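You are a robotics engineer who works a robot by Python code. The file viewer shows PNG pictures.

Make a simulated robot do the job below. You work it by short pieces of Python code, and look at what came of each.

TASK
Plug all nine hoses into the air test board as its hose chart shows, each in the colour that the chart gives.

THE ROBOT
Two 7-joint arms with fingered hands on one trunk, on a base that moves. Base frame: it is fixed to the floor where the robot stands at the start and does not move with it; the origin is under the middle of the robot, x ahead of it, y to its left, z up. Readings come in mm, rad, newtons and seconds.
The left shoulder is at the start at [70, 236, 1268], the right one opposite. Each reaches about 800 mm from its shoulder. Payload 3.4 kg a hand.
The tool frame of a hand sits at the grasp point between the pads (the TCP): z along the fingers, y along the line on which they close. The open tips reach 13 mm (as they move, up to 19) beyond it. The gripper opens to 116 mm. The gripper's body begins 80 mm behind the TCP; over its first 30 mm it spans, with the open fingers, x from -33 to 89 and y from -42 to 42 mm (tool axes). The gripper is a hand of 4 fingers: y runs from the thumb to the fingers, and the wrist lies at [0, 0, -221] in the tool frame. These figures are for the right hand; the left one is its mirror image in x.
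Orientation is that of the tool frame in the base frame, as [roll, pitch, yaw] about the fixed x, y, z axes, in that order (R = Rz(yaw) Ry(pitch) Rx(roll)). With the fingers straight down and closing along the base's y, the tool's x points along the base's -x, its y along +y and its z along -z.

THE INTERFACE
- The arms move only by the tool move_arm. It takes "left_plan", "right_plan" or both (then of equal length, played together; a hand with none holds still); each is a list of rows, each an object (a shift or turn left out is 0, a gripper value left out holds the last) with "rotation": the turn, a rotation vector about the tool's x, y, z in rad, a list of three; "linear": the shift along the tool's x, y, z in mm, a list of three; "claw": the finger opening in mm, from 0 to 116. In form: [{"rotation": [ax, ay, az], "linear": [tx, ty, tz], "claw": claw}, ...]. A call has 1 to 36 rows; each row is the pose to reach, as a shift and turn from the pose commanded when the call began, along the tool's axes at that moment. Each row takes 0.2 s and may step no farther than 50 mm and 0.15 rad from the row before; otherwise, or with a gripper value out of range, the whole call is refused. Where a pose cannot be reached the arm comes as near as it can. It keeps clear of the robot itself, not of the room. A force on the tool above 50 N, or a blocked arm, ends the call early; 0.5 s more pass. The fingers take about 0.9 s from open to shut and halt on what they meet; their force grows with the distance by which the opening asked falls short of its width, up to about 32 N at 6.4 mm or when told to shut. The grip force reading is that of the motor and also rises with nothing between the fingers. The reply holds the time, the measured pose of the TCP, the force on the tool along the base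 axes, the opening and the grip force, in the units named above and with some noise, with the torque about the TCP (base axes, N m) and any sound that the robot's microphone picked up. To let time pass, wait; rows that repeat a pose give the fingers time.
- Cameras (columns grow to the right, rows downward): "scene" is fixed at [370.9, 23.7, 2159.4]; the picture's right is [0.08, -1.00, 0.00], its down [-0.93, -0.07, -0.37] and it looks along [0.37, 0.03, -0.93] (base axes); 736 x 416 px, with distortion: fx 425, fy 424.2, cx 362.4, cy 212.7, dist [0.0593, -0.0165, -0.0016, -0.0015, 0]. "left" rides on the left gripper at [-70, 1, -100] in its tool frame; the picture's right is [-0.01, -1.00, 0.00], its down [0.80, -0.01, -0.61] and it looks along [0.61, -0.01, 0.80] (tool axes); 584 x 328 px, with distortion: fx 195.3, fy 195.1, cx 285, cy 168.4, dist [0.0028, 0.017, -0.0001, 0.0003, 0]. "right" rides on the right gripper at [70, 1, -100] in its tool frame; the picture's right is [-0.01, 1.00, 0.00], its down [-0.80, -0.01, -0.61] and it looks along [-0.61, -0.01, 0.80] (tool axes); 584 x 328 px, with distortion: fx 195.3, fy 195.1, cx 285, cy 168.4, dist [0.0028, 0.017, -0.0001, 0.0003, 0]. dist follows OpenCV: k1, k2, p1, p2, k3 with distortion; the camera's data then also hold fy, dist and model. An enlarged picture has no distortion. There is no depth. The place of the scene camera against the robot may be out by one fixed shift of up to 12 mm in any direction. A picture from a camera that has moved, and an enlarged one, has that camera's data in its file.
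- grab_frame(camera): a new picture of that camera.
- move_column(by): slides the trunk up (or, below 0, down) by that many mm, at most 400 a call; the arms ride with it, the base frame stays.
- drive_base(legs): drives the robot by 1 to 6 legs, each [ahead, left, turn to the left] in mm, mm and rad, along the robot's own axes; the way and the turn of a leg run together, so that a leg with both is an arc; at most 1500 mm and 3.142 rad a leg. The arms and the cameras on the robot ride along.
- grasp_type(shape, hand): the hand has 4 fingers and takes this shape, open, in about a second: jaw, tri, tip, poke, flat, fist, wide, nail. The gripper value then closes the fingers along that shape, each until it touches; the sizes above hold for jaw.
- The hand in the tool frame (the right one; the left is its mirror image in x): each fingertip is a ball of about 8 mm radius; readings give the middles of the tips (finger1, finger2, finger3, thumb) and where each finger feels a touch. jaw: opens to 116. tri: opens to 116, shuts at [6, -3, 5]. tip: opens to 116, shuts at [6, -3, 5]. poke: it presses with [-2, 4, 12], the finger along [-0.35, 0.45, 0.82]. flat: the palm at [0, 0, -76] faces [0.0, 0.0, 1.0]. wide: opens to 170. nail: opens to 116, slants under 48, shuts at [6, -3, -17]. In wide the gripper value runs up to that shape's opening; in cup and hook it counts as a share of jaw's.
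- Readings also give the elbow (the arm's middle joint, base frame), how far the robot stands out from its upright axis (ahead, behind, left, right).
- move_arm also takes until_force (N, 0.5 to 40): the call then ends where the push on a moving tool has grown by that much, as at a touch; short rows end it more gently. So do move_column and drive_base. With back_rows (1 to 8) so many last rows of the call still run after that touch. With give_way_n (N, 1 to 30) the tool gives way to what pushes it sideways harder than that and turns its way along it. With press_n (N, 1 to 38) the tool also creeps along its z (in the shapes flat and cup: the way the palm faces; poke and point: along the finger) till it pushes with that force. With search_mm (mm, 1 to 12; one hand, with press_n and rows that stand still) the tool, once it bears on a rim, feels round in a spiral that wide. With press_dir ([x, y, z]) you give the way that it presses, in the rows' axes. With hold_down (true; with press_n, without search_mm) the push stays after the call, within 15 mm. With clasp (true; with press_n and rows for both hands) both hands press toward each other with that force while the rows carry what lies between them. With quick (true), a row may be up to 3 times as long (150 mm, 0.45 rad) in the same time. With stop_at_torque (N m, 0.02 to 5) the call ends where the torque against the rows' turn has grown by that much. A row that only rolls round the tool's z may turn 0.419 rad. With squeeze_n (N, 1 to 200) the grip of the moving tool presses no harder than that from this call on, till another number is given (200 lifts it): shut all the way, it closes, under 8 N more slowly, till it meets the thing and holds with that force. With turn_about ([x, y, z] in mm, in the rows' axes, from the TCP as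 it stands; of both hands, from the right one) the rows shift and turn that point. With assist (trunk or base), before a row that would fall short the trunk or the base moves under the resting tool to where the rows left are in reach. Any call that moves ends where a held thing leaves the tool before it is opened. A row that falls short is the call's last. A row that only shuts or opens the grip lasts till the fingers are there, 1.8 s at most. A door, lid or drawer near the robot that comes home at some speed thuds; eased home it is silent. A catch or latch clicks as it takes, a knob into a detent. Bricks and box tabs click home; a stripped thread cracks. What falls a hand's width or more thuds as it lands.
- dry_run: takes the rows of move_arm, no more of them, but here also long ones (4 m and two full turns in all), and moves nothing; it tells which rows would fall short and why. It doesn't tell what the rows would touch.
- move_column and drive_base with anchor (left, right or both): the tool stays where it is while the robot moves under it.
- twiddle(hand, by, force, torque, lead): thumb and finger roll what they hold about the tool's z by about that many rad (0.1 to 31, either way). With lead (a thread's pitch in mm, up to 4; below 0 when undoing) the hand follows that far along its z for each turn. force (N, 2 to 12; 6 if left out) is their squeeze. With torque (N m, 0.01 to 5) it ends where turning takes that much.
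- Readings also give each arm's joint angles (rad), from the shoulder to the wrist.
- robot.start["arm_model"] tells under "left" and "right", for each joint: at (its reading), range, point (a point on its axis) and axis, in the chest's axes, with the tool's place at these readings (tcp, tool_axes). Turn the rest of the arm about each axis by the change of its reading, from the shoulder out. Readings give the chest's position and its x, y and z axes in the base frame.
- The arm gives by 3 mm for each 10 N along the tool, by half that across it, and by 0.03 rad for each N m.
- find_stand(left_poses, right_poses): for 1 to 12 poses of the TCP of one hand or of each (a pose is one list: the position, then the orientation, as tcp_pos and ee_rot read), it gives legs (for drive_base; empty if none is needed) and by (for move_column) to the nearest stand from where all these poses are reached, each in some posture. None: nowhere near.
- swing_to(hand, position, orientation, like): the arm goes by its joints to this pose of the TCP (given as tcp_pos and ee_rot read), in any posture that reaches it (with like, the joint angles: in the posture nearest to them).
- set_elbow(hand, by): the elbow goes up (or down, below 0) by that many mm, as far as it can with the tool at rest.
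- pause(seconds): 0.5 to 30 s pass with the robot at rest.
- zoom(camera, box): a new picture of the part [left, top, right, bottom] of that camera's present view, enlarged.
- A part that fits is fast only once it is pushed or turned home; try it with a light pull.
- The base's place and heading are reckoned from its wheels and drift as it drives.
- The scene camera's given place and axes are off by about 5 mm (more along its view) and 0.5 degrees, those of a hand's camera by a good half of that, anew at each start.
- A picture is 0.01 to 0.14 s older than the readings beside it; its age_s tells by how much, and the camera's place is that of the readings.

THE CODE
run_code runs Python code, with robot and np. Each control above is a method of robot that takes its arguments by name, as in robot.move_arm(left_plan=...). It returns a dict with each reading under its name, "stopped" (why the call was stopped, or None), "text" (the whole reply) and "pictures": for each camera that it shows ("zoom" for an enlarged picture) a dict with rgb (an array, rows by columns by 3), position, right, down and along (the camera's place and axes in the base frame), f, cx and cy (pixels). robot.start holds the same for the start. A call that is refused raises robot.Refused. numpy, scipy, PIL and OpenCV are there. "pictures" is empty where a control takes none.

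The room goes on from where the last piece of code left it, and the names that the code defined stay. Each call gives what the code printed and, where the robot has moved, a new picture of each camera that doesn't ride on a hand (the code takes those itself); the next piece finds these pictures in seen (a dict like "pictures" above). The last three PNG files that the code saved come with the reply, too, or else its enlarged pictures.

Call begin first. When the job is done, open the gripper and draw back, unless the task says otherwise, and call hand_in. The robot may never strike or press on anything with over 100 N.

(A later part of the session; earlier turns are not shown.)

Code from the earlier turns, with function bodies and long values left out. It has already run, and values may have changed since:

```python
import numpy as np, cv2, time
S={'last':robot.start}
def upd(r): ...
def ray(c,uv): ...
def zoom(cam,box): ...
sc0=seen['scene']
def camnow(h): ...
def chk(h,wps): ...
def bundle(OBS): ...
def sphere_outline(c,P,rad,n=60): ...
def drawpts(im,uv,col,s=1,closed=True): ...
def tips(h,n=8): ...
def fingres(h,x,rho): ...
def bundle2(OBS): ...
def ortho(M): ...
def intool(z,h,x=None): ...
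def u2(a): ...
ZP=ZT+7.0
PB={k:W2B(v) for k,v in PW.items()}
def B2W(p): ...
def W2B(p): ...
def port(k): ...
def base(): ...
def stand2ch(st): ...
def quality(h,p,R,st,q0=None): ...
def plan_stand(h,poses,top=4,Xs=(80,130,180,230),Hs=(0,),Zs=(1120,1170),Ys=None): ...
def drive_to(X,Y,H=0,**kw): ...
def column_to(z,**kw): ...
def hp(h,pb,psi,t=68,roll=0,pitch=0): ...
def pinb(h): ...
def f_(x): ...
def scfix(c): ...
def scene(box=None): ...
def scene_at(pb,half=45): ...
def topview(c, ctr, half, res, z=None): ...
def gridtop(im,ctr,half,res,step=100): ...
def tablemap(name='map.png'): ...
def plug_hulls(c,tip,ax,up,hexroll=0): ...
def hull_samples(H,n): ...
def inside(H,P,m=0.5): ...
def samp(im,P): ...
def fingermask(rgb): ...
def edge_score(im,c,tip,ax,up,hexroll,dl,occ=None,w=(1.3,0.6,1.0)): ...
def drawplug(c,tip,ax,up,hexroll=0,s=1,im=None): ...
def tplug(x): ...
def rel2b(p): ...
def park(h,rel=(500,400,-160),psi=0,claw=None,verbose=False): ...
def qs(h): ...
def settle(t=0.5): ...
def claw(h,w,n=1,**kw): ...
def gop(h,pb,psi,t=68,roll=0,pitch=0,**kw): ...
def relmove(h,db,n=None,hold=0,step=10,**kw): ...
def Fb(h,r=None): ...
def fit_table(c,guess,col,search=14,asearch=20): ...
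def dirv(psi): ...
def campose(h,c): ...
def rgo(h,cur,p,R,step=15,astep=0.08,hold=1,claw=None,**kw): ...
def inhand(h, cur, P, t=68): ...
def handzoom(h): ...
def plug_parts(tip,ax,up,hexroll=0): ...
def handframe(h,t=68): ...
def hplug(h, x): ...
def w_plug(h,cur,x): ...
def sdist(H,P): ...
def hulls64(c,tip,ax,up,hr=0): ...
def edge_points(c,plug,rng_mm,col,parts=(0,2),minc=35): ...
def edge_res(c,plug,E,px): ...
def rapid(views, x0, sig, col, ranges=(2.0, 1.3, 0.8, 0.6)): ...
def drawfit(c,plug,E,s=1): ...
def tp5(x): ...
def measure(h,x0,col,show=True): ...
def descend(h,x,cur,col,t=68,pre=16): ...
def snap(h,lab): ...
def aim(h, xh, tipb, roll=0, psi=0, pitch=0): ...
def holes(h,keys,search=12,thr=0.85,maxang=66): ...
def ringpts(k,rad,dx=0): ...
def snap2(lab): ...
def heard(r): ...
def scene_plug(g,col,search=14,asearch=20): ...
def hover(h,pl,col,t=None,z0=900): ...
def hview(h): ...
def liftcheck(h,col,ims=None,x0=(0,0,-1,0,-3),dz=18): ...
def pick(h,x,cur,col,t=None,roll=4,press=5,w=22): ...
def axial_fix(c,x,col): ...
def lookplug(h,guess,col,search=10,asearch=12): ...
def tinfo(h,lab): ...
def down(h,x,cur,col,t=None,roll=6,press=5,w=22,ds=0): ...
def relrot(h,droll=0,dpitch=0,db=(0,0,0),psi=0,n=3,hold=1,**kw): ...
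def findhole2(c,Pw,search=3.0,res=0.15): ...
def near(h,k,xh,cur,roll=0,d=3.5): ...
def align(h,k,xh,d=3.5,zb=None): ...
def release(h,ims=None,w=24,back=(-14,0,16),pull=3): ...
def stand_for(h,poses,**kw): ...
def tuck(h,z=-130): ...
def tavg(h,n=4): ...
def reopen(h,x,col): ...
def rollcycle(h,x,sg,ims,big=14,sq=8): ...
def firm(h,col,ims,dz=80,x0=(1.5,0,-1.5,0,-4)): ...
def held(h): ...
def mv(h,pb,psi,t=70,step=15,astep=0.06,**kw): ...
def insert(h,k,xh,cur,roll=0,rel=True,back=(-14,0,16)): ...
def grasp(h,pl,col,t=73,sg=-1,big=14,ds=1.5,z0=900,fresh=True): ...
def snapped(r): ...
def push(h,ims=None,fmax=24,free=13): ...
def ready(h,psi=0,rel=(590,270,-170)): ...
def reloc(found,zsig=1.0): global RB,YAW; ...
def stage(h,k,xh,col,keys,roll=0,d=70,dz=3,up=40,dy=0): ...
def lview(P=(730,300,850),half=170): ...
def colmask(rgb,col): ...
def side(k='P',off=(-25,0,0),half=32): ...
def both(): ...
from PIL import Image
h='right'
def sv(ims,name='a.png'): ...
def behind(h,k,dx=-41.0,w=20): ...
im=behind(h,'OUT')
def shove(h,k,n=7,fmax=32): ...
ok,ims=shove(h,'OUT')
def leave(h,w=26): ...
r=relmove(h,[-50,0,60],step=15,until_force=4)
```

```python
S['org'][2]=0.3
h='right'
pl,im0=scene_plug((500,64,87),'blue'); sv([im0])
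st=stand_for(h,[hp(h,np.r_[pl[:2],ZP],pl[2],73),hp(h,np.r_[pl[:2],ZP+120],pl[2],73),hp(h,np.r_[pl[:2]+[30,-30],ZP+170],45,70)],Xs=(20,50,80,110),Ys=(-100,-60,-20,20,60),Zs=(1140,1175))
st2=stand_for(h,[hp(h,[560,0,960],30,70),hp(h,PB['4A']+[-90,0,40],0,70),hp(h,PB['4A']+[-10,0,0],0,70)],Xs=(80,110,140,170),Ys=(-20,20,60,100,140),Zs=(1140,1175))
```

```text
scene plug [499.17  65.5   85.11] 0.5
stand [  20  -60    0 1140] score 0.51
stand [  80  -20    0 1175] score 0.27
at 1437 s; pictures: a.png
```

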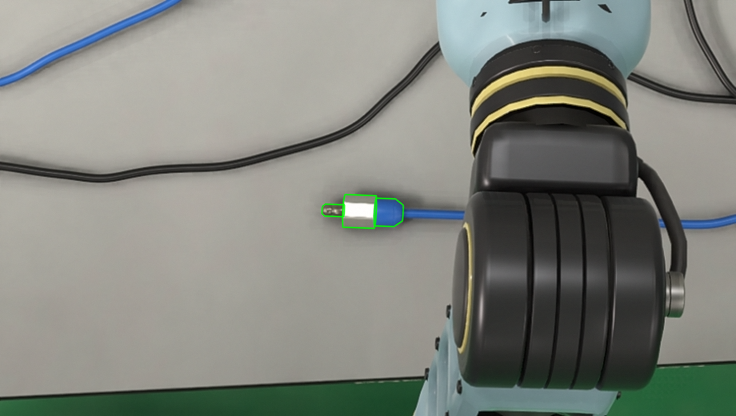

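```python
drive_to(40,-50); column_to(1140); print(base())
pl,im0=scene_plug(pl,'blue')
ready(h,45)
x,ims=grasp(h,pl,'blue',sg=-1,z0=900); sv(ims)
```

```text
base [  31.33  -59.16    0.34 1150.9 ] None 
[  31.33  -59.16    0.34 1140.2 ]
scene plug [499.31  65.45  85.13] 0.55
   q [0.208, -0.131, -0.26, 1.539, 1.126, -1.297, 0.305] elbow [ 185.67 -251.23  880.5 ] pin [496.69  44.73 829.92]
look [493.85  56.13  85.12] 0.59
look2 [493.65  55.78  84.96] 0.56
down z=787.6 tips [[-19.0, 16.7, 4.4], [-19.3, -17.1, 5.5]] touch [None, [-24.2, -18.0, 12.9]] Fz 4.8 gf 0.1 gap 17.9
sq tips [[-19.2, 12.9, 4.9], [-18.8, -13.7, 5.1]] touch [[-19.8, 8.7, 5.6], [-20.3, -10.2, 6.2]] Fz 3.4 gf 8.2 gap 0.9
up tips [[-19.1, 11.4, 3.9], [-19.8, -13.7, 4.2]] touch [[-20.3, 6.8, 5.2], [-19.0, -7.8, 5.3]] Fz -0.4 gf 8.1 gap 1.2
tilt tips [[-19.1, 11.4, 3.9], [-19.8, -13.7, 4.2]] touch [[-20.1, 6.9, 4.7], [-19.6, -6.4, 5.5]] Fz 0.4 gf 7.9 gap 1.2
set tips [[-19.1, 11.4, 3.9], [-19.8, -13.7, 4.2]] touch [[-20.0, 7.0, 3.2], [-19.1, -7.5, 4.1]] Fz 4.2 gf 7.4 gap 1.2
0 tips [[-19.1, 11.4, 3.9], [-19.8, -13.7, 4.2]] touch [[-19.8, 8.6, 5.2], [-18.1, -6.9, 4.3]] Fz 6.7 gf 7.8 gap 1.4
1 tips [[-19.1, 11.4, 3.9], [-19.8, -13.7, 4.2]] touch [[-19.8, 8.2, 6.1], [-18.1, -7.4, 4.1]] Fz 8.0 gf 8.1 gap 1.4
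2 tips [[-19.1, 11.4, 3.9], [-19.8, -13.7, 4.2]] touch [[-20.0, 8.9, 5.0], [-18.9, -7.6, 3.6]] Fz 8.6 gf 8.1 gap 1.4
at 1468 s; pictures: scene, a.png
```

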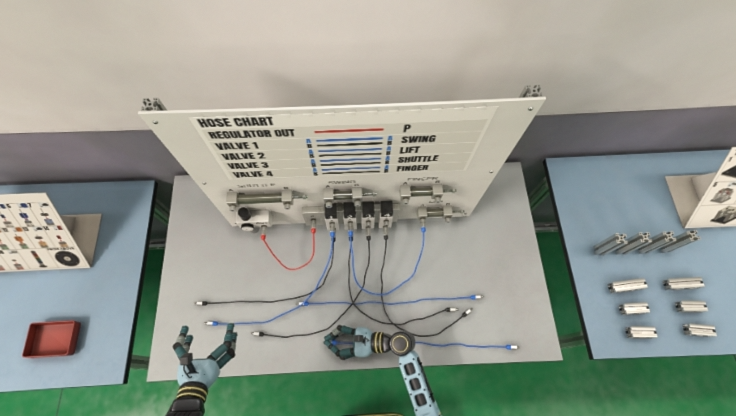

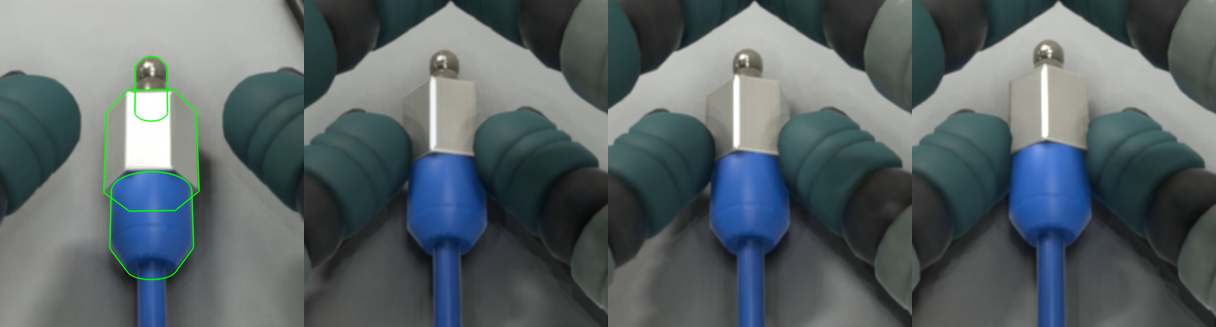

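```python
ims=[]; xh=firm(h,'blue',ims,dz=80); print(xh); sv(ims)
if xh is not None:
    mv(h,[570,30,930],55,70,step=12,astep=0.05); print(Fb(h),held(h))
    drive_to(125,20); print(base(),pinb(h),Fb(h),held(h))
    tablemap()
```

```text
up14 tips [[-19.1, 11.4, 3.9], [-18.8, -11.4, 2.9]] touch [[-18.8, 6.7, 3.6], [-17.8, -7.2, 4.3]] Fz 0.1 gf 13.2 gap 1.6
touch [18.87 18.1  14.27  4.07]
in hand [ 1.81  0.22 -0.69 -0.07 -3.84] [(16, 21)] 0.014 [0.3  0.03 0.61 0.11 0.6 ]
[ 1.81  0.22 -0.69 -0.07 -3.84]
[0.49 0.53 0.5 ] True
base [ 129.76   24.63    0.34 1139.4 ] None right_touch: [-, [-19.6, 6.6, 4.9], [-17.9, -7.6, 4.1], -]
[ 129.76   24.63    0.34 1139.4 ] [663.63 109.17 930.8 ] [ 0.76 -0.32  0.1 ] True
at 1483 s; pictures: scene, a.png, map.png
```

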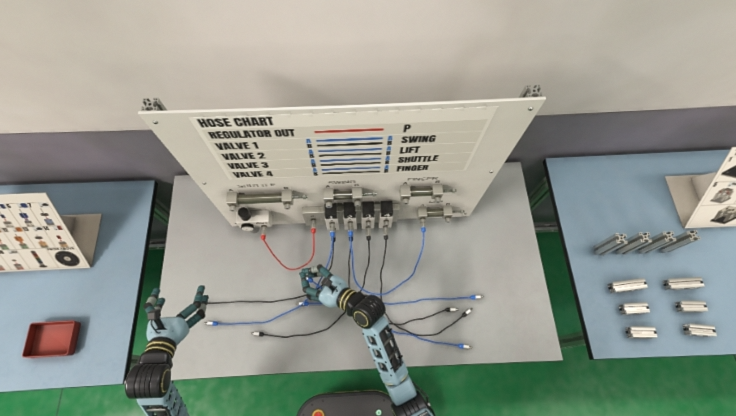

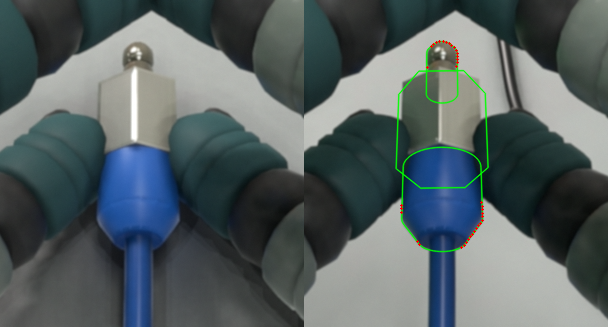

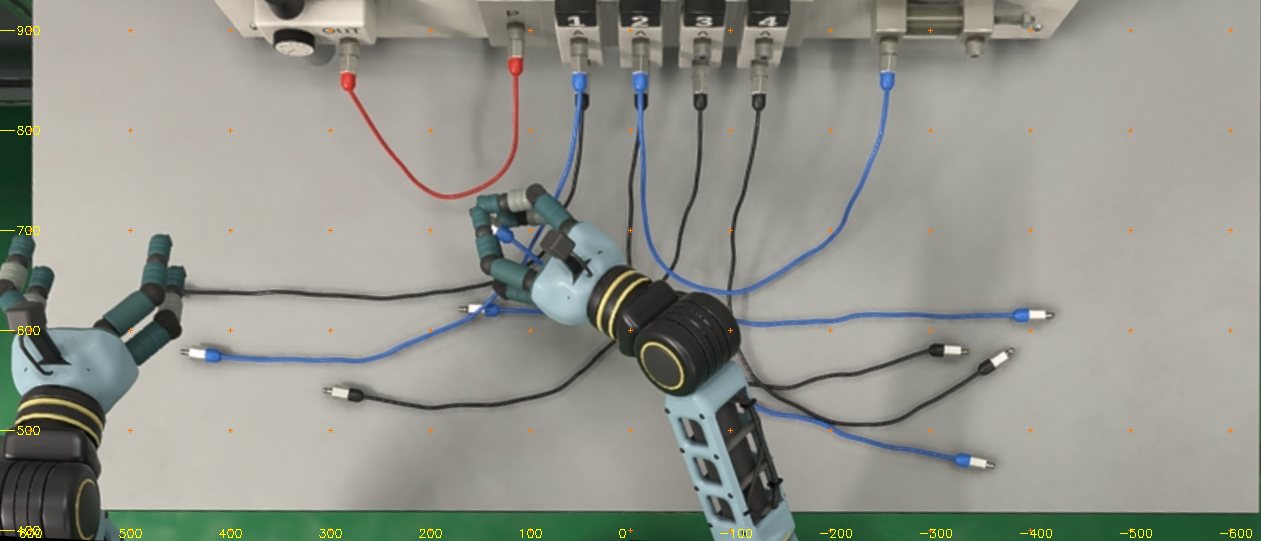

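```python
column_to(1172)
mv(h,[700,0,975],25,70,step=12,astep=0.05); print(Fb(h),held(h))
xh,cur,im,good,fd=stage(h,'4A',xh,'blue',['4A','3A','LiB','SwB','FiA'],roll=0)
print(xh,list(fd.keys()),Fb(h)); sv([im,camnow(h)['rgb']])
```

```text
[-0.4  -0.65 -0.1 ] True
   q [0.042, -0.152, -0.182, 1.941, -0.337, -0.764, 1.747] elbow [ 237.61 -166.4   903.6 ] pin [ 733.99 -124.6   915.76]
reloc ['4A', '3A', 'LiB'] [-4.44 -6.9   1.06  0.65] rms 0.09 org [-9.28 -9.34  1.36] yaw 9.48
in hand [ 1.83  0.15 -0.48 -1.03 -1.96] [(19, 32)] 0.026 [0.24 0.03 0.53 0.11 0.58]
good
[ 1.83  0.15 -0.48 -1.03 -1.96] ['4A', '3A', 'LiB'] [-0.59  0.71  1.1 ]
at 1492 s; pictures: scene, a.png
```

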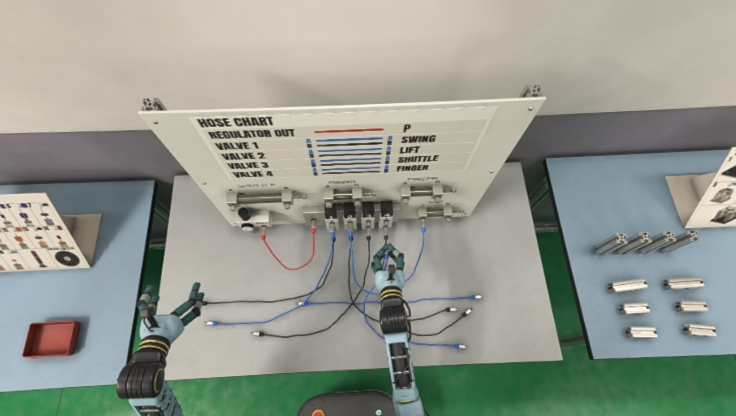

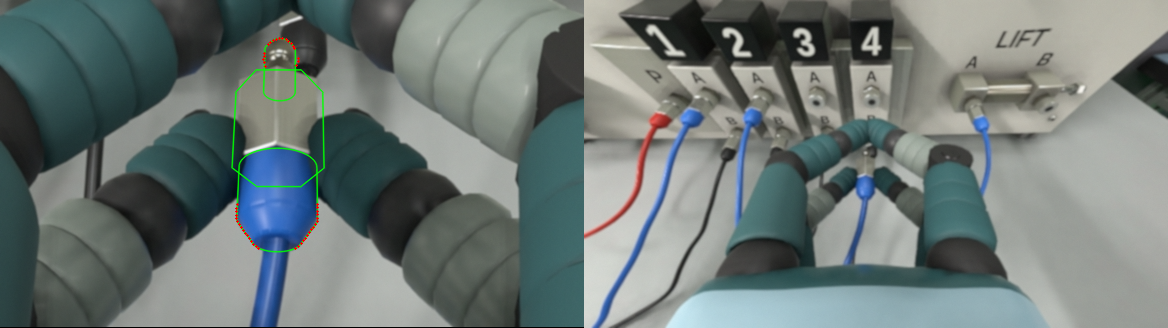

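```python
xh=np.array([1.8,0.2,-0.6,-0.5,-3.2])
ok,ims=insert(h,'4A',xh,cur,0); sv(ims)
```

```text
hole score 0.89 offset [-0.    0.15  0.  ]  by readings [-2.27 -0.26 -1.42]
in [ 9.4  -0.68 -1.2 ] [-0.89 -1.07 -0.3 ] True []
  push [11.4  -0.51 -0.09] [-7.58 -2.28 -0.3 ] [None, [-19.8, 4.8, 2.7], [-18.8, -8.8, 2.8], None] []
  push [11.78 -0.89 -0.19] [-13.73  -2.68  -0.9 ] [None, [-19.1, 4.9, 2.4], [-19.4, -9.0, 2.6], None] []
  push [14.13 -0.58 -0.69] [-18.31  -1.61  -2.  ] [None, [-19.2, 5.6, 3.5], [-18.8, -9.0, 2.2], None] []
  push [18.91 -1.58 -1.08] [-15.29  -2.31  -0.6 ] [None, [-19.0, 5.3, 3.2], [-19.0, -9.5, 3.0], None] ['heard: snap']
snap
pull test F [ 6.53 -2.81 -0.6 ] moved [-0.18  0.05 -0.01] []
back [-0.53 -0.11  0.1 ] None []
at 1512 s; pictures: scene, a.png
```

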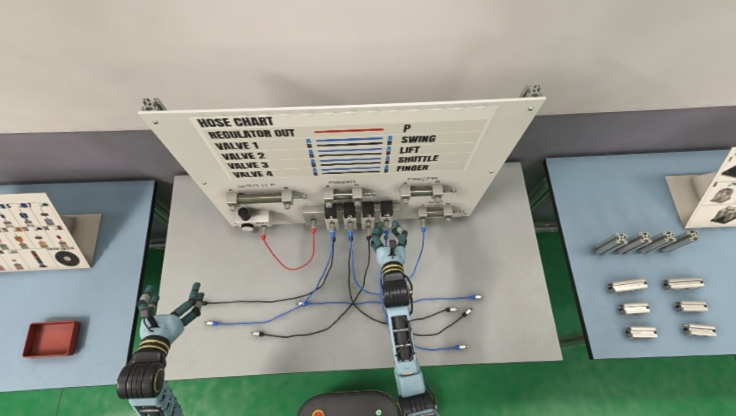

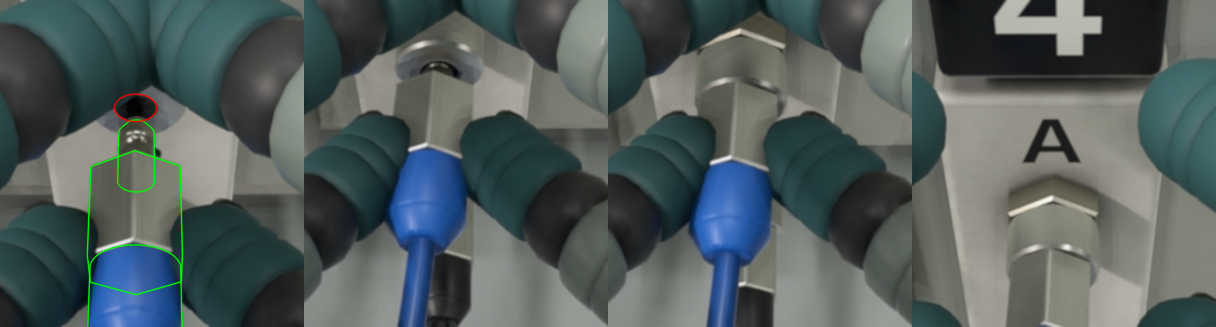

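```python
r=relmove(h,[-50,0,60],step=15,until_force=4); print(r['stopped'],heard(r))
tuck(h,-60); tablemap()
```

```text
None []
at 1518 s; pictures: scene, map.png
```

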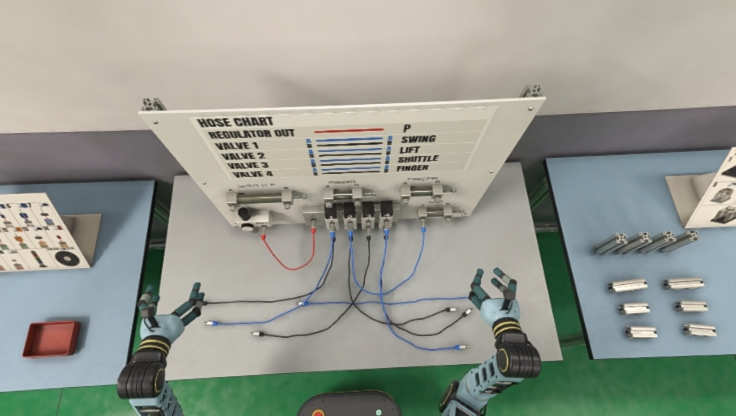

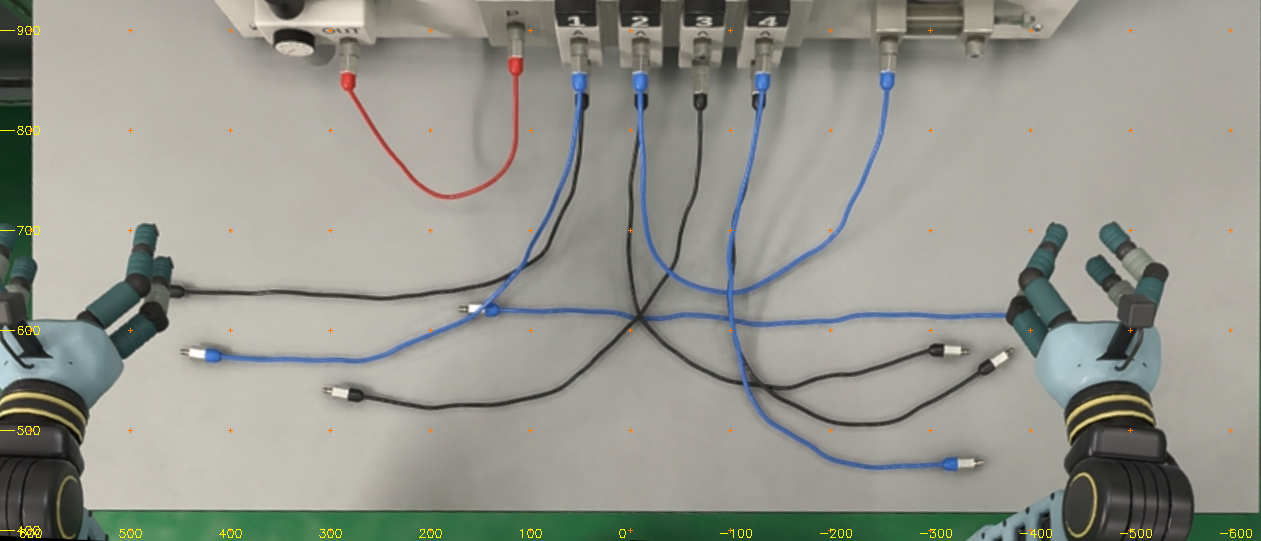

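```python
S['org'][2]=0.3
h='left'
st=stand_for(h,[hp(h,[615,-405,ZP],-90,58),hp(h,[615,-385,900],-90,58),hp(h,[615,-515,ZP],-90,73),hp(h,[615,-495,900],-90,73)],Xs=(120,150,180,210),Ys=(-520,-490,-460,-430,-400),Zs=(1140,1175))
tuck('right',-50); tuck('left',-90)
drive_to(st[0],st[1]); column_to(st[3]); print(base())
pl,im0=scene_plug((615,-405,-90),'blue'); sv([im0])
```

```text
stand [ 150 -460    0 1140] score 0.60
base [ 146.27 -466.32   -0.03 1172.3 ] None 
[ 146.25 -466.42   -0.03 1143.  ]
scene plug [ 614.75 -402.52  -90.55] 0.51
at 1524 s; pictures: scene, a.png
```

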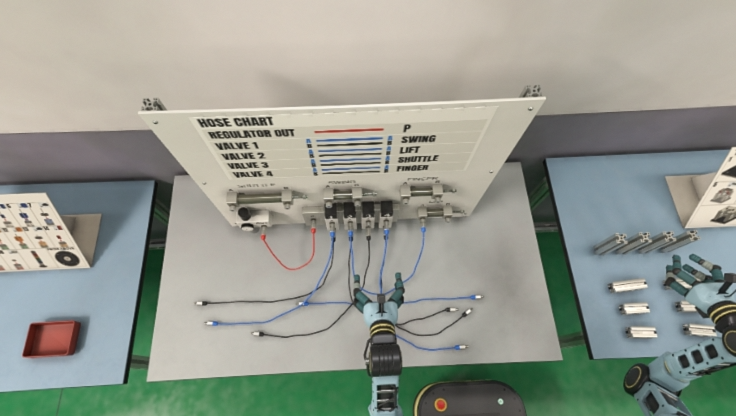

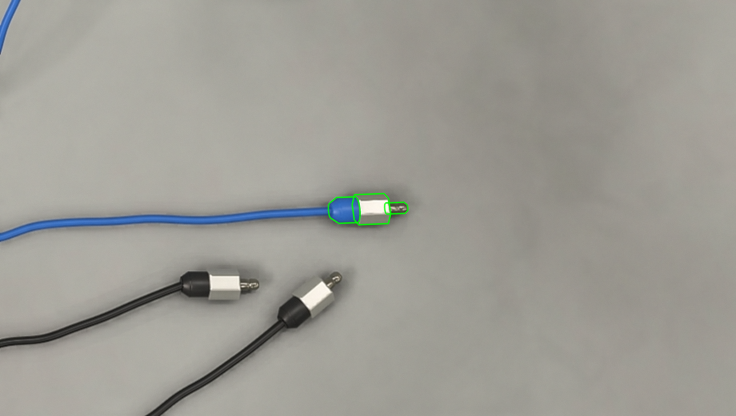

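```python
ready(h,-45)
x,im,cur=hover(h,pl,'blue',58,900)
x,ims=down(h,x,cur,'blue',t=58,roll=0,ds=1.5,press=4,w=20)
r=claw(h,0,n=2,squeeze_n=8); tinfo(h,'sq8'); ims.append(hview(h))
r=relmove(h,[0,0,6],step=1,hold=1); tinfo(h,'up'); ims.append(hview(h))
sv(ims)
```

```text
q [0.297, 0.346, -0.202, 1.653, 1.381, -1.552, 0.365] elbow [ 324.73 -143.81  902.3 ] pin [ 615.02 -381.55  828.04]
look [ 616.69 -407.28  -90.4 ] 0.43
look2 [ 616.42 -407.35  -90.33] 0.47
down z=788.9 tips [[19.2, 18.2, 4.4], [19.2, -17.9, 4.9]] touch [[23.2, 19.2, 14.3], [23.0, -18.6, 14.0]] Fz 5.4 gf 0.2 gap 20.2
sq8 tips [[18.7, 12.0, 5.0], [19.3, -13.5, 5.0]] touch [[21.4, 9.1, 6.8], [20.8, -9.0, 6.4]] Fz 5.9 gf 8.2 gap 3.6
up tips [[18.2, 8.0, 3.1], [18.7, -7.8, 2.7]] touch [[21.0, 5.3, 5.3], [21.1, -4.5, 5.0]] Fz 2.2 gf 8.4 gap 2.5
at 1545 s; pictures: scene, a.png
```

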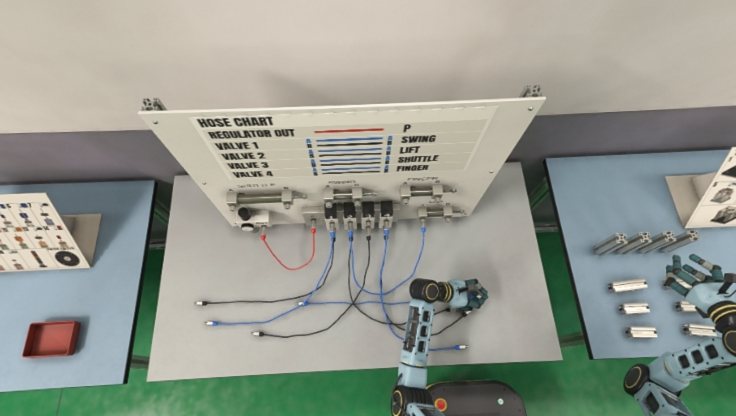

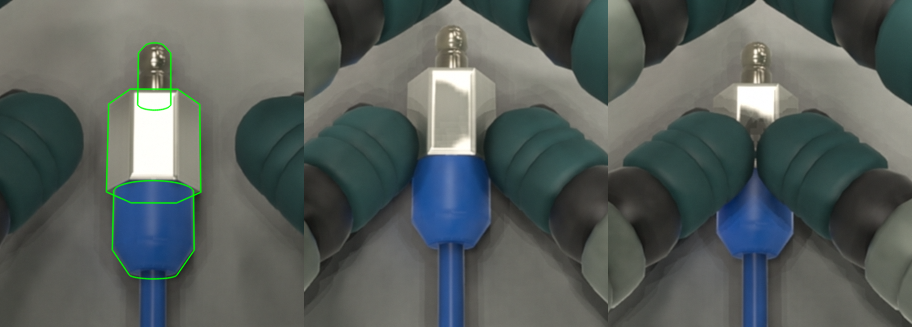

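```python
r=claw(h,20,squeeze_n=200)
r=relmove(h,[0,0,-10],step=0.6,until_force=2.5); tinfo(h,'down %.1f'%pinb(h)[2])
r=claw(h,0,n=2,squeeze_n=8); tinfo(h,'sq8'); ims=[hview(h)]
r=relmove(h,[0,0,0.8],hold=1); tinfo(h,'up')
for i in range(4):
    r=relmove(h,[0,-28,0],step=5,hold=1); tinfo(h,'drag'); print(pinb(h),Fb(h),r['stopped'])
    if r['stopped'] or not held(h) or abs(Fb(h)[1])>6: break
ims.append(hview(h)); sv(ims)
```

```text
down 788.4 tips [[19.8, 18.2, 4.8], [19.0, -18.3, 5.3]] touch [[22.5, 19.8, 13.6], [22.5, -19.5, 13.3]] Fz 2.5 gf 0.1 gap 20.4
sq8 tips [[19.5, 14.5, 3.9], [19.5, -12.2, 4.0]] touch [[20.0, 9.4, 4.1], [21.8, -7.3, 5.1]] Fz 1.7 gf 8.4 gap 4.4
up tips [[19.5, 14.5, 3.9], [19.5, -12.2, 4.0]] touch [[21.3, 9.7, 6.1], [21.3, -7.1, 5.8]] Fz 2.4 gf 8.1 gap 4.4
drag tips [[19.0, 12.6, 4.3], [19.5, -12.2, 4.0]] touch [[20.4, 7.8, 5.3], [21.0, -6.8, 5.1]] Fz 3.2 gf 8.2 gap 4.5
[ 618.44 -433.73  788.71] [1.3  2.32 3.2 ] None
drag tips [[19.1, 11.8, 4.7], [19.8, -10.5, 2.6]] touch [[21.7, 7.3, 5.0], [20.3, -6.3, 4.5]] Fz 3.6 gf 8.1 gap 4.4
[ 618.11 -461.25  789.41] [1.07 0.94 3.6 ] None
drag tips [[19.1, 11.8, 4.7], [19.8, -10.5, 2.6]] touch [[20.8, 7.5, 5.3], [21.7, -6.2, 4.7]] Fz 4.7 gf 7.9 gap 4.4
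[ 618.16 -488.83  789.91] [0.84 1.99 4.7 ] None
drag tips [[19.1, 11.8, 4.7], [19.8, -10.5, 2.6]] touch [[20.9, 6.3, 4.7], [20.9, -6.3, 4.2]] Fz 5.8 gf 7.4 gap 4.4
[ 617.62 -517.03  789.91] [-0.62  1.12  5.8 ] None
at 1558 s; pictures: scene, a.png
```

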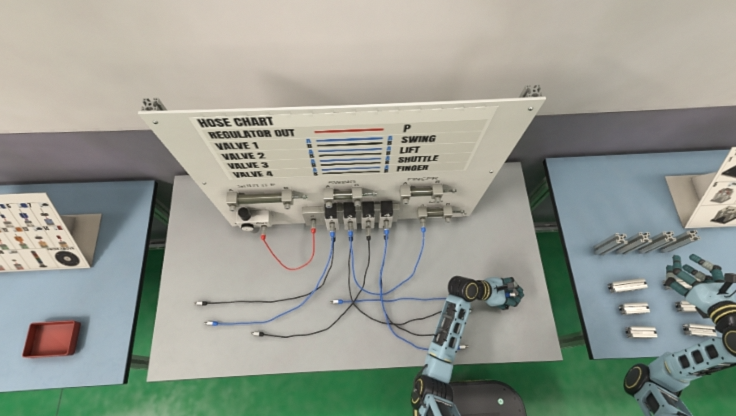

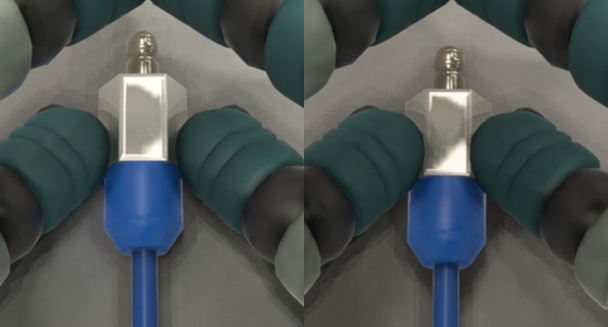

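```python
r=claw(h,28,squeeze_n=200)
r=relmove(h,[0,15,50],step=8,hold=1)
pl=np.array([617,-514,-90.])
x,ims=grasp(h,pl,'blue',sg=-1,z0=850); sv(ims)
```

```text
q [0.276, 0.115, -0.272, 1.517, 1.41, -1.375, 0.26] elbow [ 322.29 -210.62  888.  ] pin [ 617.17 -493.22  828.93]
look [ 618.53 -516.68  -90.68] 0.48
look2 [ 619.01 -516.46  -90.63] 0.5
down z=786.7 tips [[18.7, 17.4, 5.8], [19.1, -16.8, 3.5]] touch [[23.9, 18.4, 13.2], None] Fz 4.3 gf 0.0 gap 17.4
sq tips [[18.7, 14.1, 5.1], [19.2, -13.3, 4.1]] touch [[19.4, 9.7, 6.2], [19.3, -8.6, 5.3]] Fz 4.6 gf 7.8 gap 2.9
up tips [[19.4, 13.2, 4.2], [19.2, -13.3, 4.1]] touch [[19.2, 7.6, 3.4], [20.1, -8.1, 4.7]] Fz 0.1 gf 7.8 gap 3.0
tilt tips [[19.4, 13.2, 4.2], [19.2, -13.3, 4.1]] touch [[19.1, 7.0, 3.6], [19.9, -7.9, 3.1]] Fz 0.2 gf 7.8 gap 3.0
set tips [[19.4, 13.2, 4.2], [19.1, -11.8, 3.1]] touch [[19.1, 7.3, 3.6], [20.2, -8.2, 4.6]] Fz 3.6 gf 7.6 gap 3.0
0 tips [[19.4, 13.2, 4.2], [19.1, -11.8, 3.1]] touch [[18.3, 6.9, 3.4], [20.4, -8.0, 4.1]] Fz 4.4 gf 7.6 gap 3.0
1 tips [[18.3, 12.6, 3.8], [19.1, -11.8, 3.1]] touch [[17.5, 6.8, 4.2], [20.2, -7.9, 6.4]] Fz 6.4 gf 7.9 gap 3.0
2 tips [[18.3, 12.6, 3.8], [19.1, -11.8, 3.1]] touch [[18.4, 7.2, 3.9], [19.7, -8.4, 6.6]] Fz 8.4 gf 7.9 gap 3.0
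at 1582 s; pictures: scene, a.png
```

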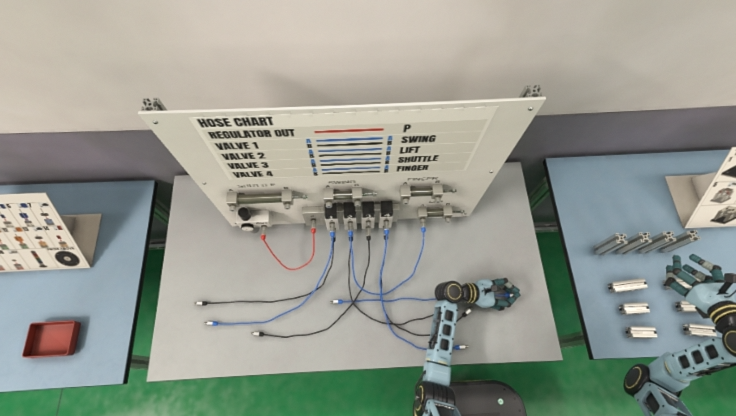

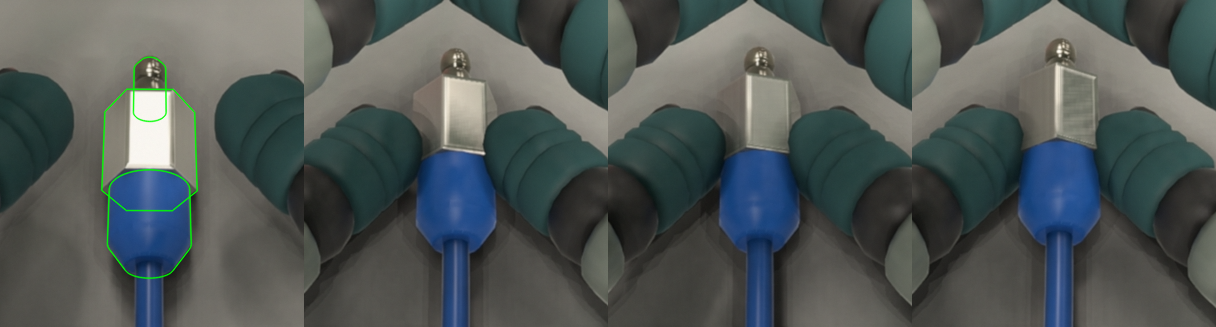

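```python
ims=[]; xh=firm(h,'blue',ims,dz=60); print(xh); sv(ims)
```

```text
up14 tips [[18.3, 12.6, 3.8], [19.1, -11.8, 3.1]] touch [[18.3, 7.0, 4.1], [18.9, -7.2, 3.7]] Fz -0.5 gf 13.9 gap 3.1
touch [17.93 19.13 13.77  3.42]
in hand [ 1.45  0.22 -0.85 -0.57 -3.56] [(21, 31)] 0.032 [0.29 0.02 0.59 0.09 0.59]
[ 1.45  0.22 -0.85 -0.57 -3.56]
at 1591 s; pictures: scene, a.png
```

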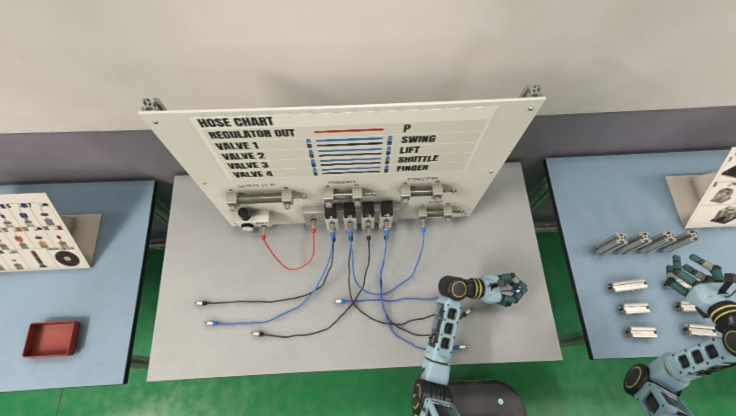

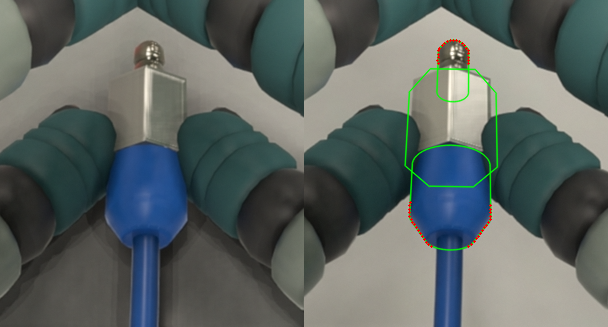

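```python
r=mv(h,[617,-600,880],-90,72,step=5,until_force=3); print(pinb(h),Fb(h),held(h))
tablemap(); m1=np.array(Image.open('map.png'))
r=upd(robot.move_column(by=140,until_force=3)); print(r['stopped'],heard(r),pinb(h),Fb(h),held(h))
tablemap(); m2=np.array(Image.open('map.png'))
Image.fromarray(np.vstack([m1[100:480],m2[100:480]])).save('map.png')
```

```text
[ 617.5  -602.76  881.94] [-0.3   1.27  0.7 ] True
None [] [ 618.06 -601.84 1021.14] [-0.41 -0.03 -1.1 ] True
at 1605 s; pictures: scene, map.png
```

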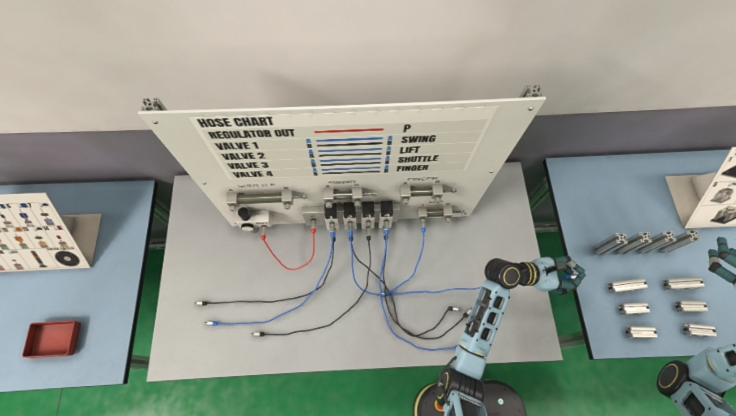

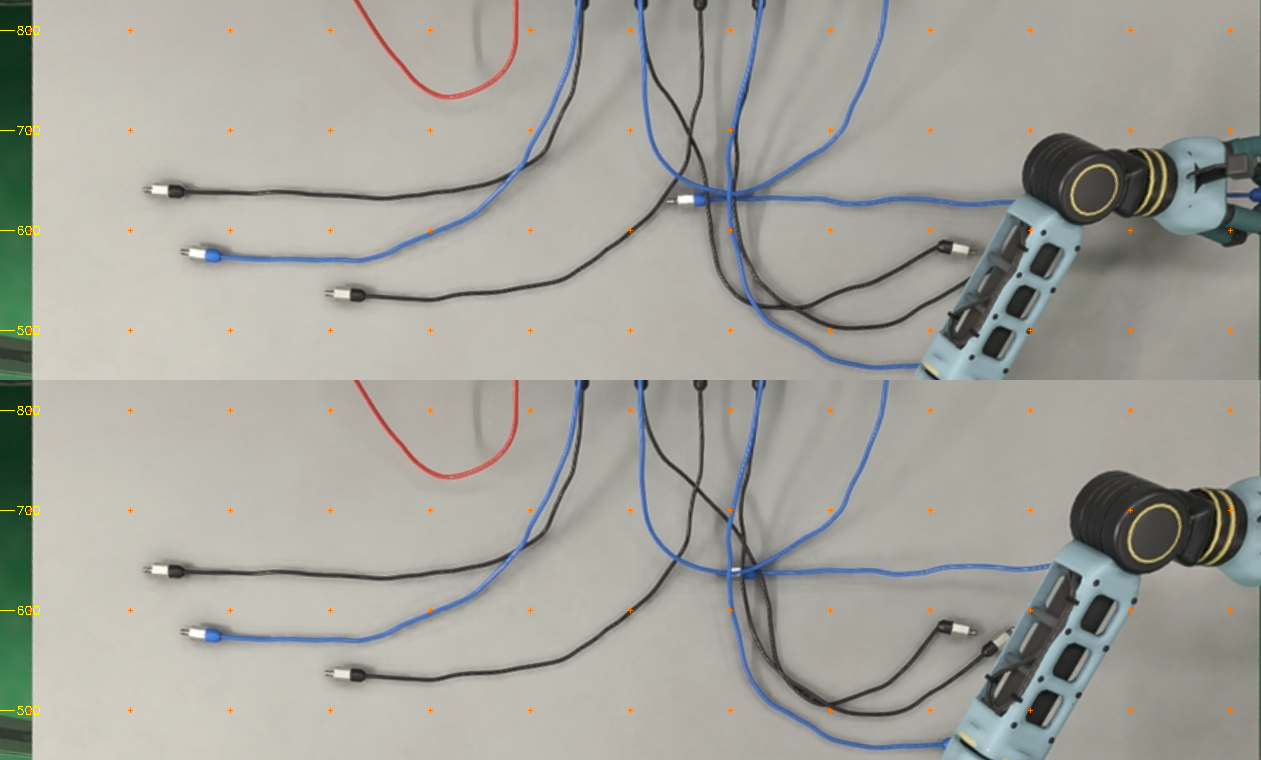

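```python
ms=[]
for i in range(2):
    r=upd(robot.move_column(by=70,until_force=3)); print(r['stopped'],heard(r),pinb(h),Fb(h),held(h))
    tablemap(); ms.append(np.array(Image.open('map.png'))[60:500])
    if r['stopped']: break
Image.fromarray(np.vstack(ms)).save('map.png'); print(base())
```

```text
None [] [ 617.98 -602.94 1091.04] [-0.25 -0.26  0.1 ] True
None [] [ 617.01 -601.97 1159.64] [-0.07 -1.   -0.6 ] True
[ 146.25 -466.42   -0.03 1419.8 ]
at 1615 s; pictures: scene, map.png
```

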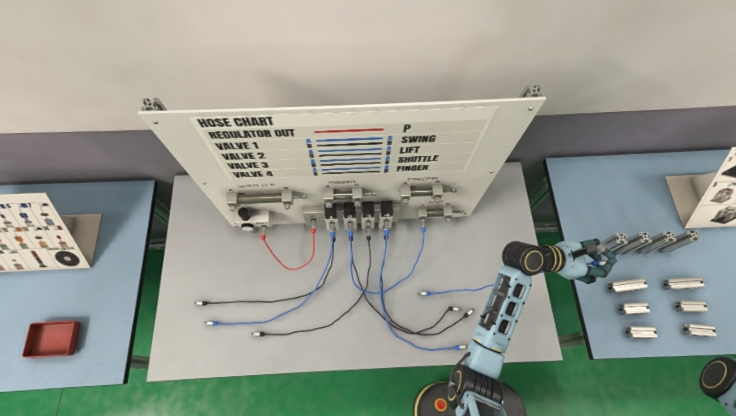

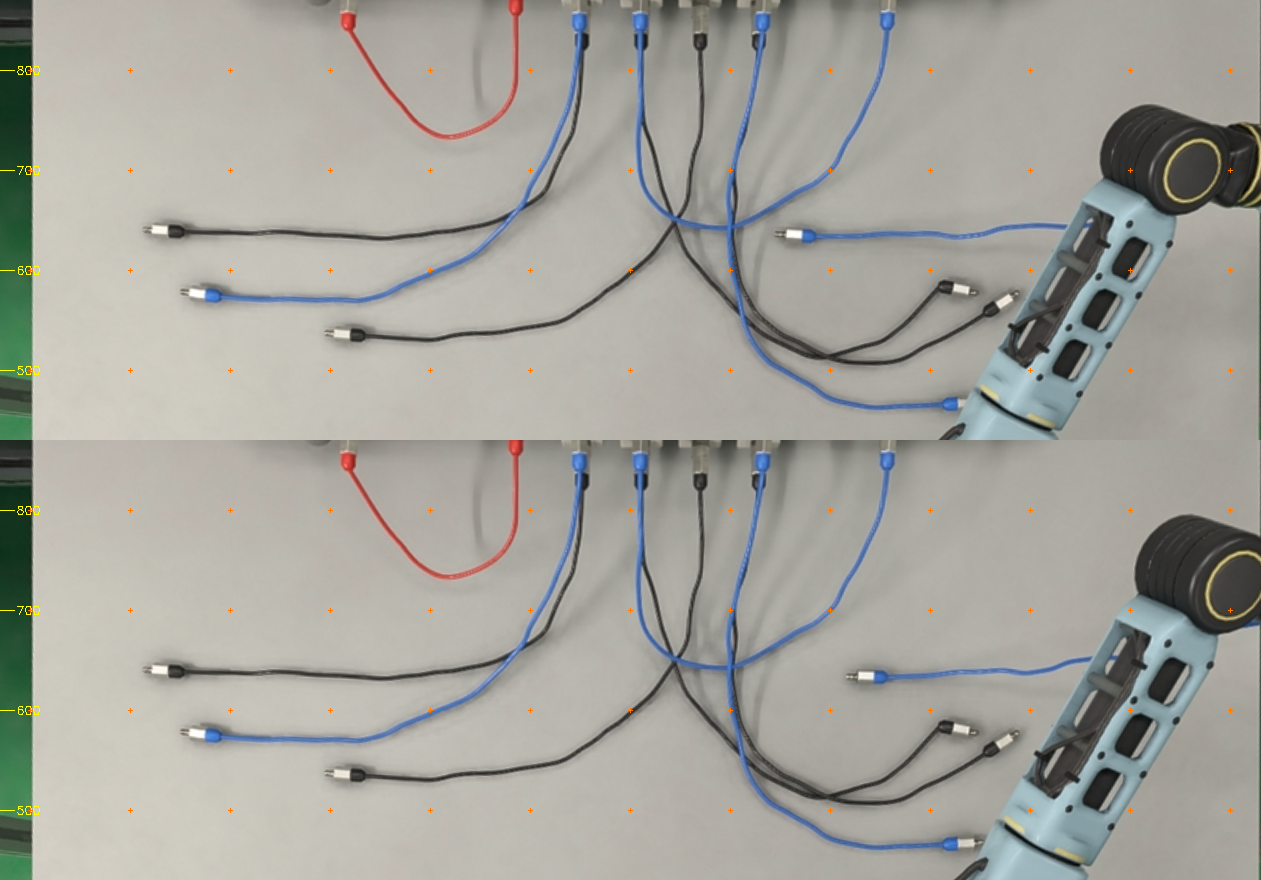

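```python
mv(h,[610,-540,1300],-90,70,step=10); mv(h,[600,-480,1420],-90,70,step=10); settle(1.5); print(pinb(h),Fb(h),held(h))
st=stand_for(h,[hp(h,[470,110,1420],-90,70),hp(h,[470,110,1320],-90,70),hp(h,[475,0,1230],-85,70)],Xs=(0,40,80,120),Ys=(-200,-100,0,100,200),Zs=(1425,))
```

```text
[ 599.   -478.5  1418.99] [-0.54  1.   -0.9 ] True
stand [   0    0    0 1425] score 0.60
at 1624 s; pictures: scene
```

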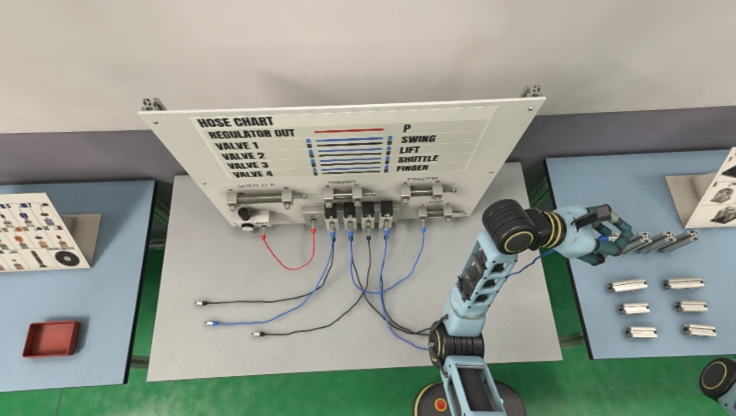

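```python
drive_to(25,-300); drive_to(25,70); settle(3); print(base(),pinb(h),Fb(h),held(h))
mv(h,[475,110,1380],-90,70,step=8); settle(2)
cr=camnow('right'); cl=camnow('left'); sv([cr['rgb'],cl['rgb']])
```

```text
base [  25.75 -295.53    0.37 1421.6 ] None left_touch: [-, [18.2, 7.2, 4.1], [18.4, -7.2, 3.2], -]
base [  21.89   73.54    0.6  1422.1 ] None left_touch: [-, [18.9, 6.9, 4.4], [18.9, -7.1, 2.6], -]
[  21.81   73.66    0.6  1421.6 ] [ 475.23   64.03 1420.1 ] [ 0.33 -0.46 -0.6 ] True
at 1642 s; pictures: scene, a.png
```

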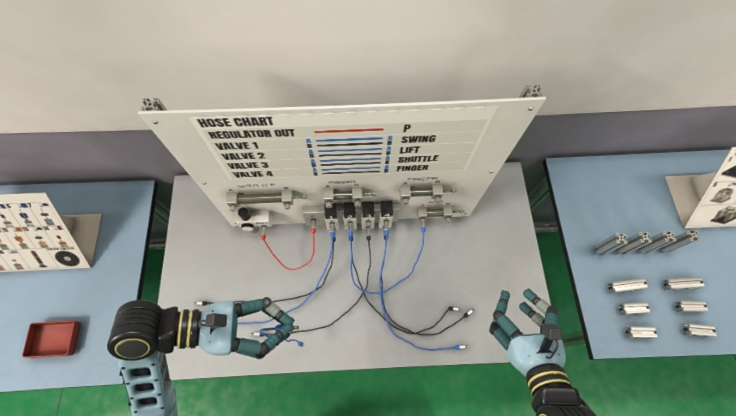

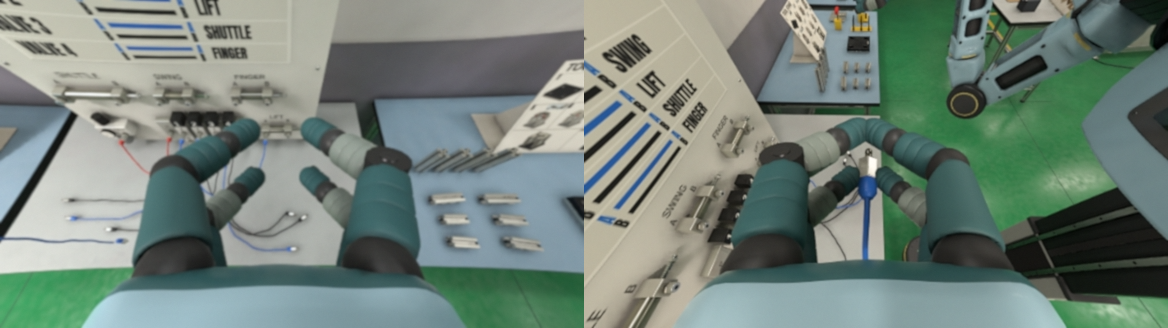

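```python
import re
src=''.join(open(n).read() for n in ['lib.py']+['lib%d.py'%i for i in range(2,15)])
def tri2(rays):
    A=np.zeros((3,3)); b=np.zeros(3)
    for o,d in rays:
        M=np.eye(3)-np.outer(d,d); A+=M; b+=M@o
    return np.linalg.solve(A,b)
scn=scfix(seen['scene']) if 'scene' in seen else scfix(sc0)
P=tri2([ray(scfix(sc0),(302,343)),ray(cr,(122,241))]); print(W2B(P),pinb(h))
```

```text
[487.89 133.03 921.51] [ 474.87  109.81 1379.6 ]
at 1642 s; pictures: none, as the robot has not moved
```

```python
mv(h,[467,190,1345],-90,70,step=6); settle(2)
def sview(box=[190,270,420,400]): return zoom('scene',box)['rgb']
vs=[sview()]
mv(h,[467,185,1295],-90,70,step=5); settle(1); vs.append(sview())
mv(h,[467,110,1255],-90,70,step=7); settle(1); vs.append(sview())
mv(h,[470,40,1215],-90,70,step=7); settle(1); vs.append(sview())
Image.fromarray(np.vstack([np.hstack(vs[:2]),np.hstack(vs[2:])])).save('a.png'); print(Fb(h),held(h))
```

```text
[ 0.26  0.36 -1.3 ] True
at 1666 s; pictures: scene, a.png
```

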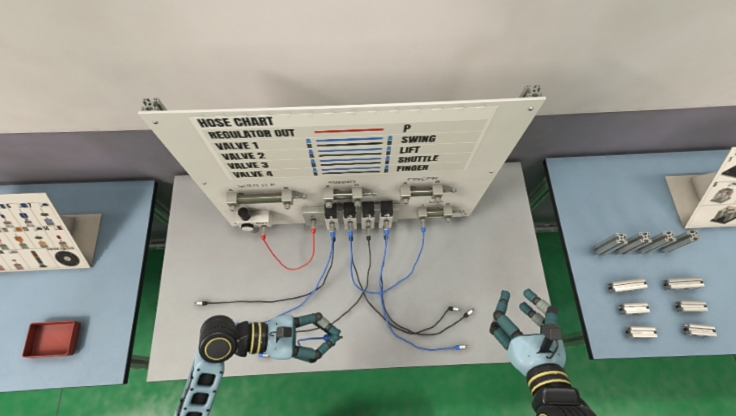

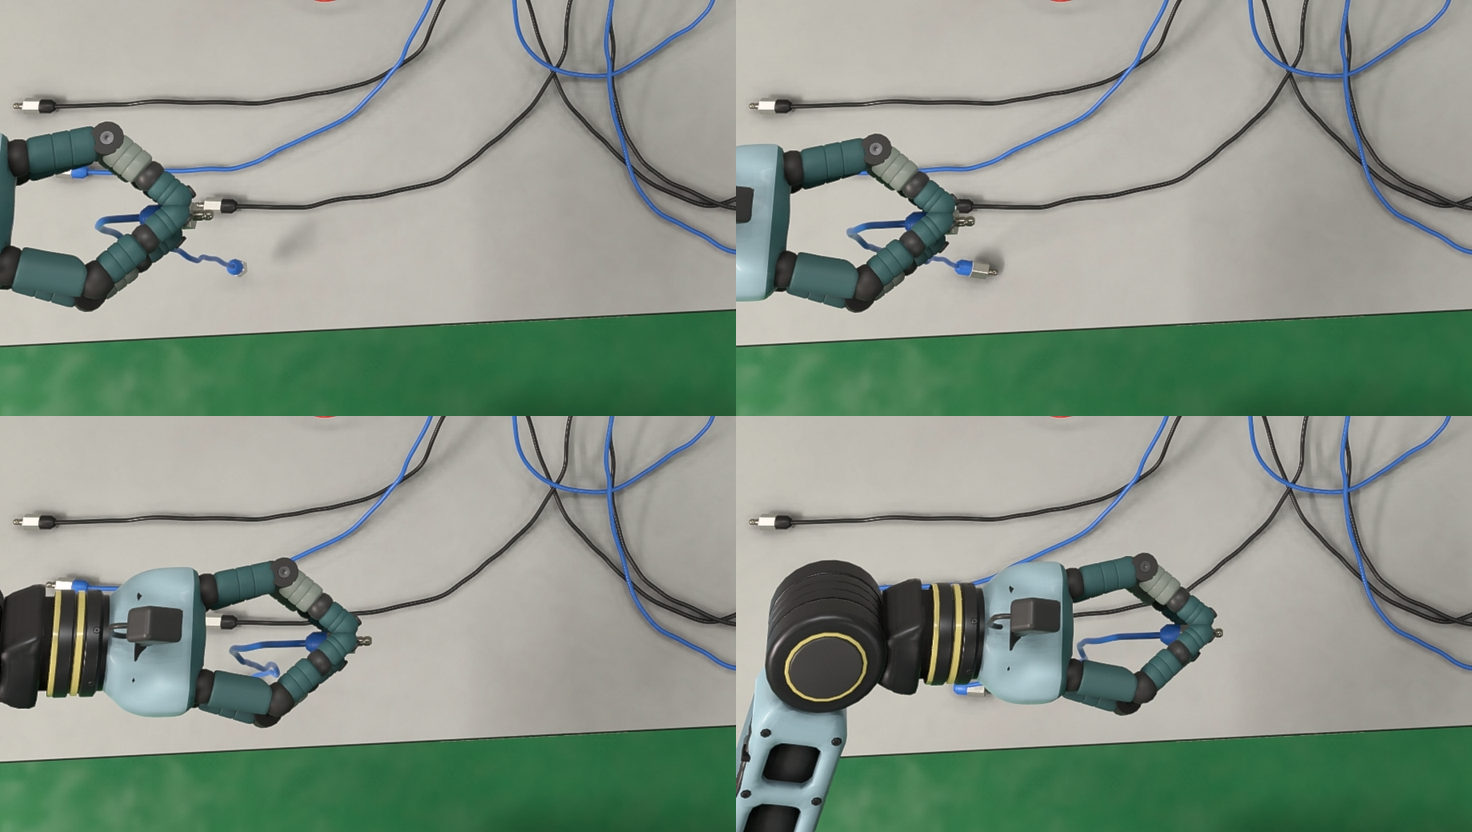

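```python
mv(h,[467,170,1290],-90,70,step=8); mv(h,[467,240,1350],-90,70,step=6); settle(2); vs=[sview()]
mv(h,[467,235,1322],-90,70,step=5); settle(1); vs.append(sview())
mv(h,[467,120,1298],-90,70,step=7); settle(1); vs.append(sview())
mv(h,[470,20,1250],-90,70,step=7); settle(1); vs.append(sview())
Image.fromarray(np.vstack([np.hstack(vs[:2]),np.hstack(vs[2:])])).save('a.png'); print(Fb(h),held(h))
```

```text
[-0.16 -0.38  1.  ] True
at 1691 s; pictures: scene, a.png
```

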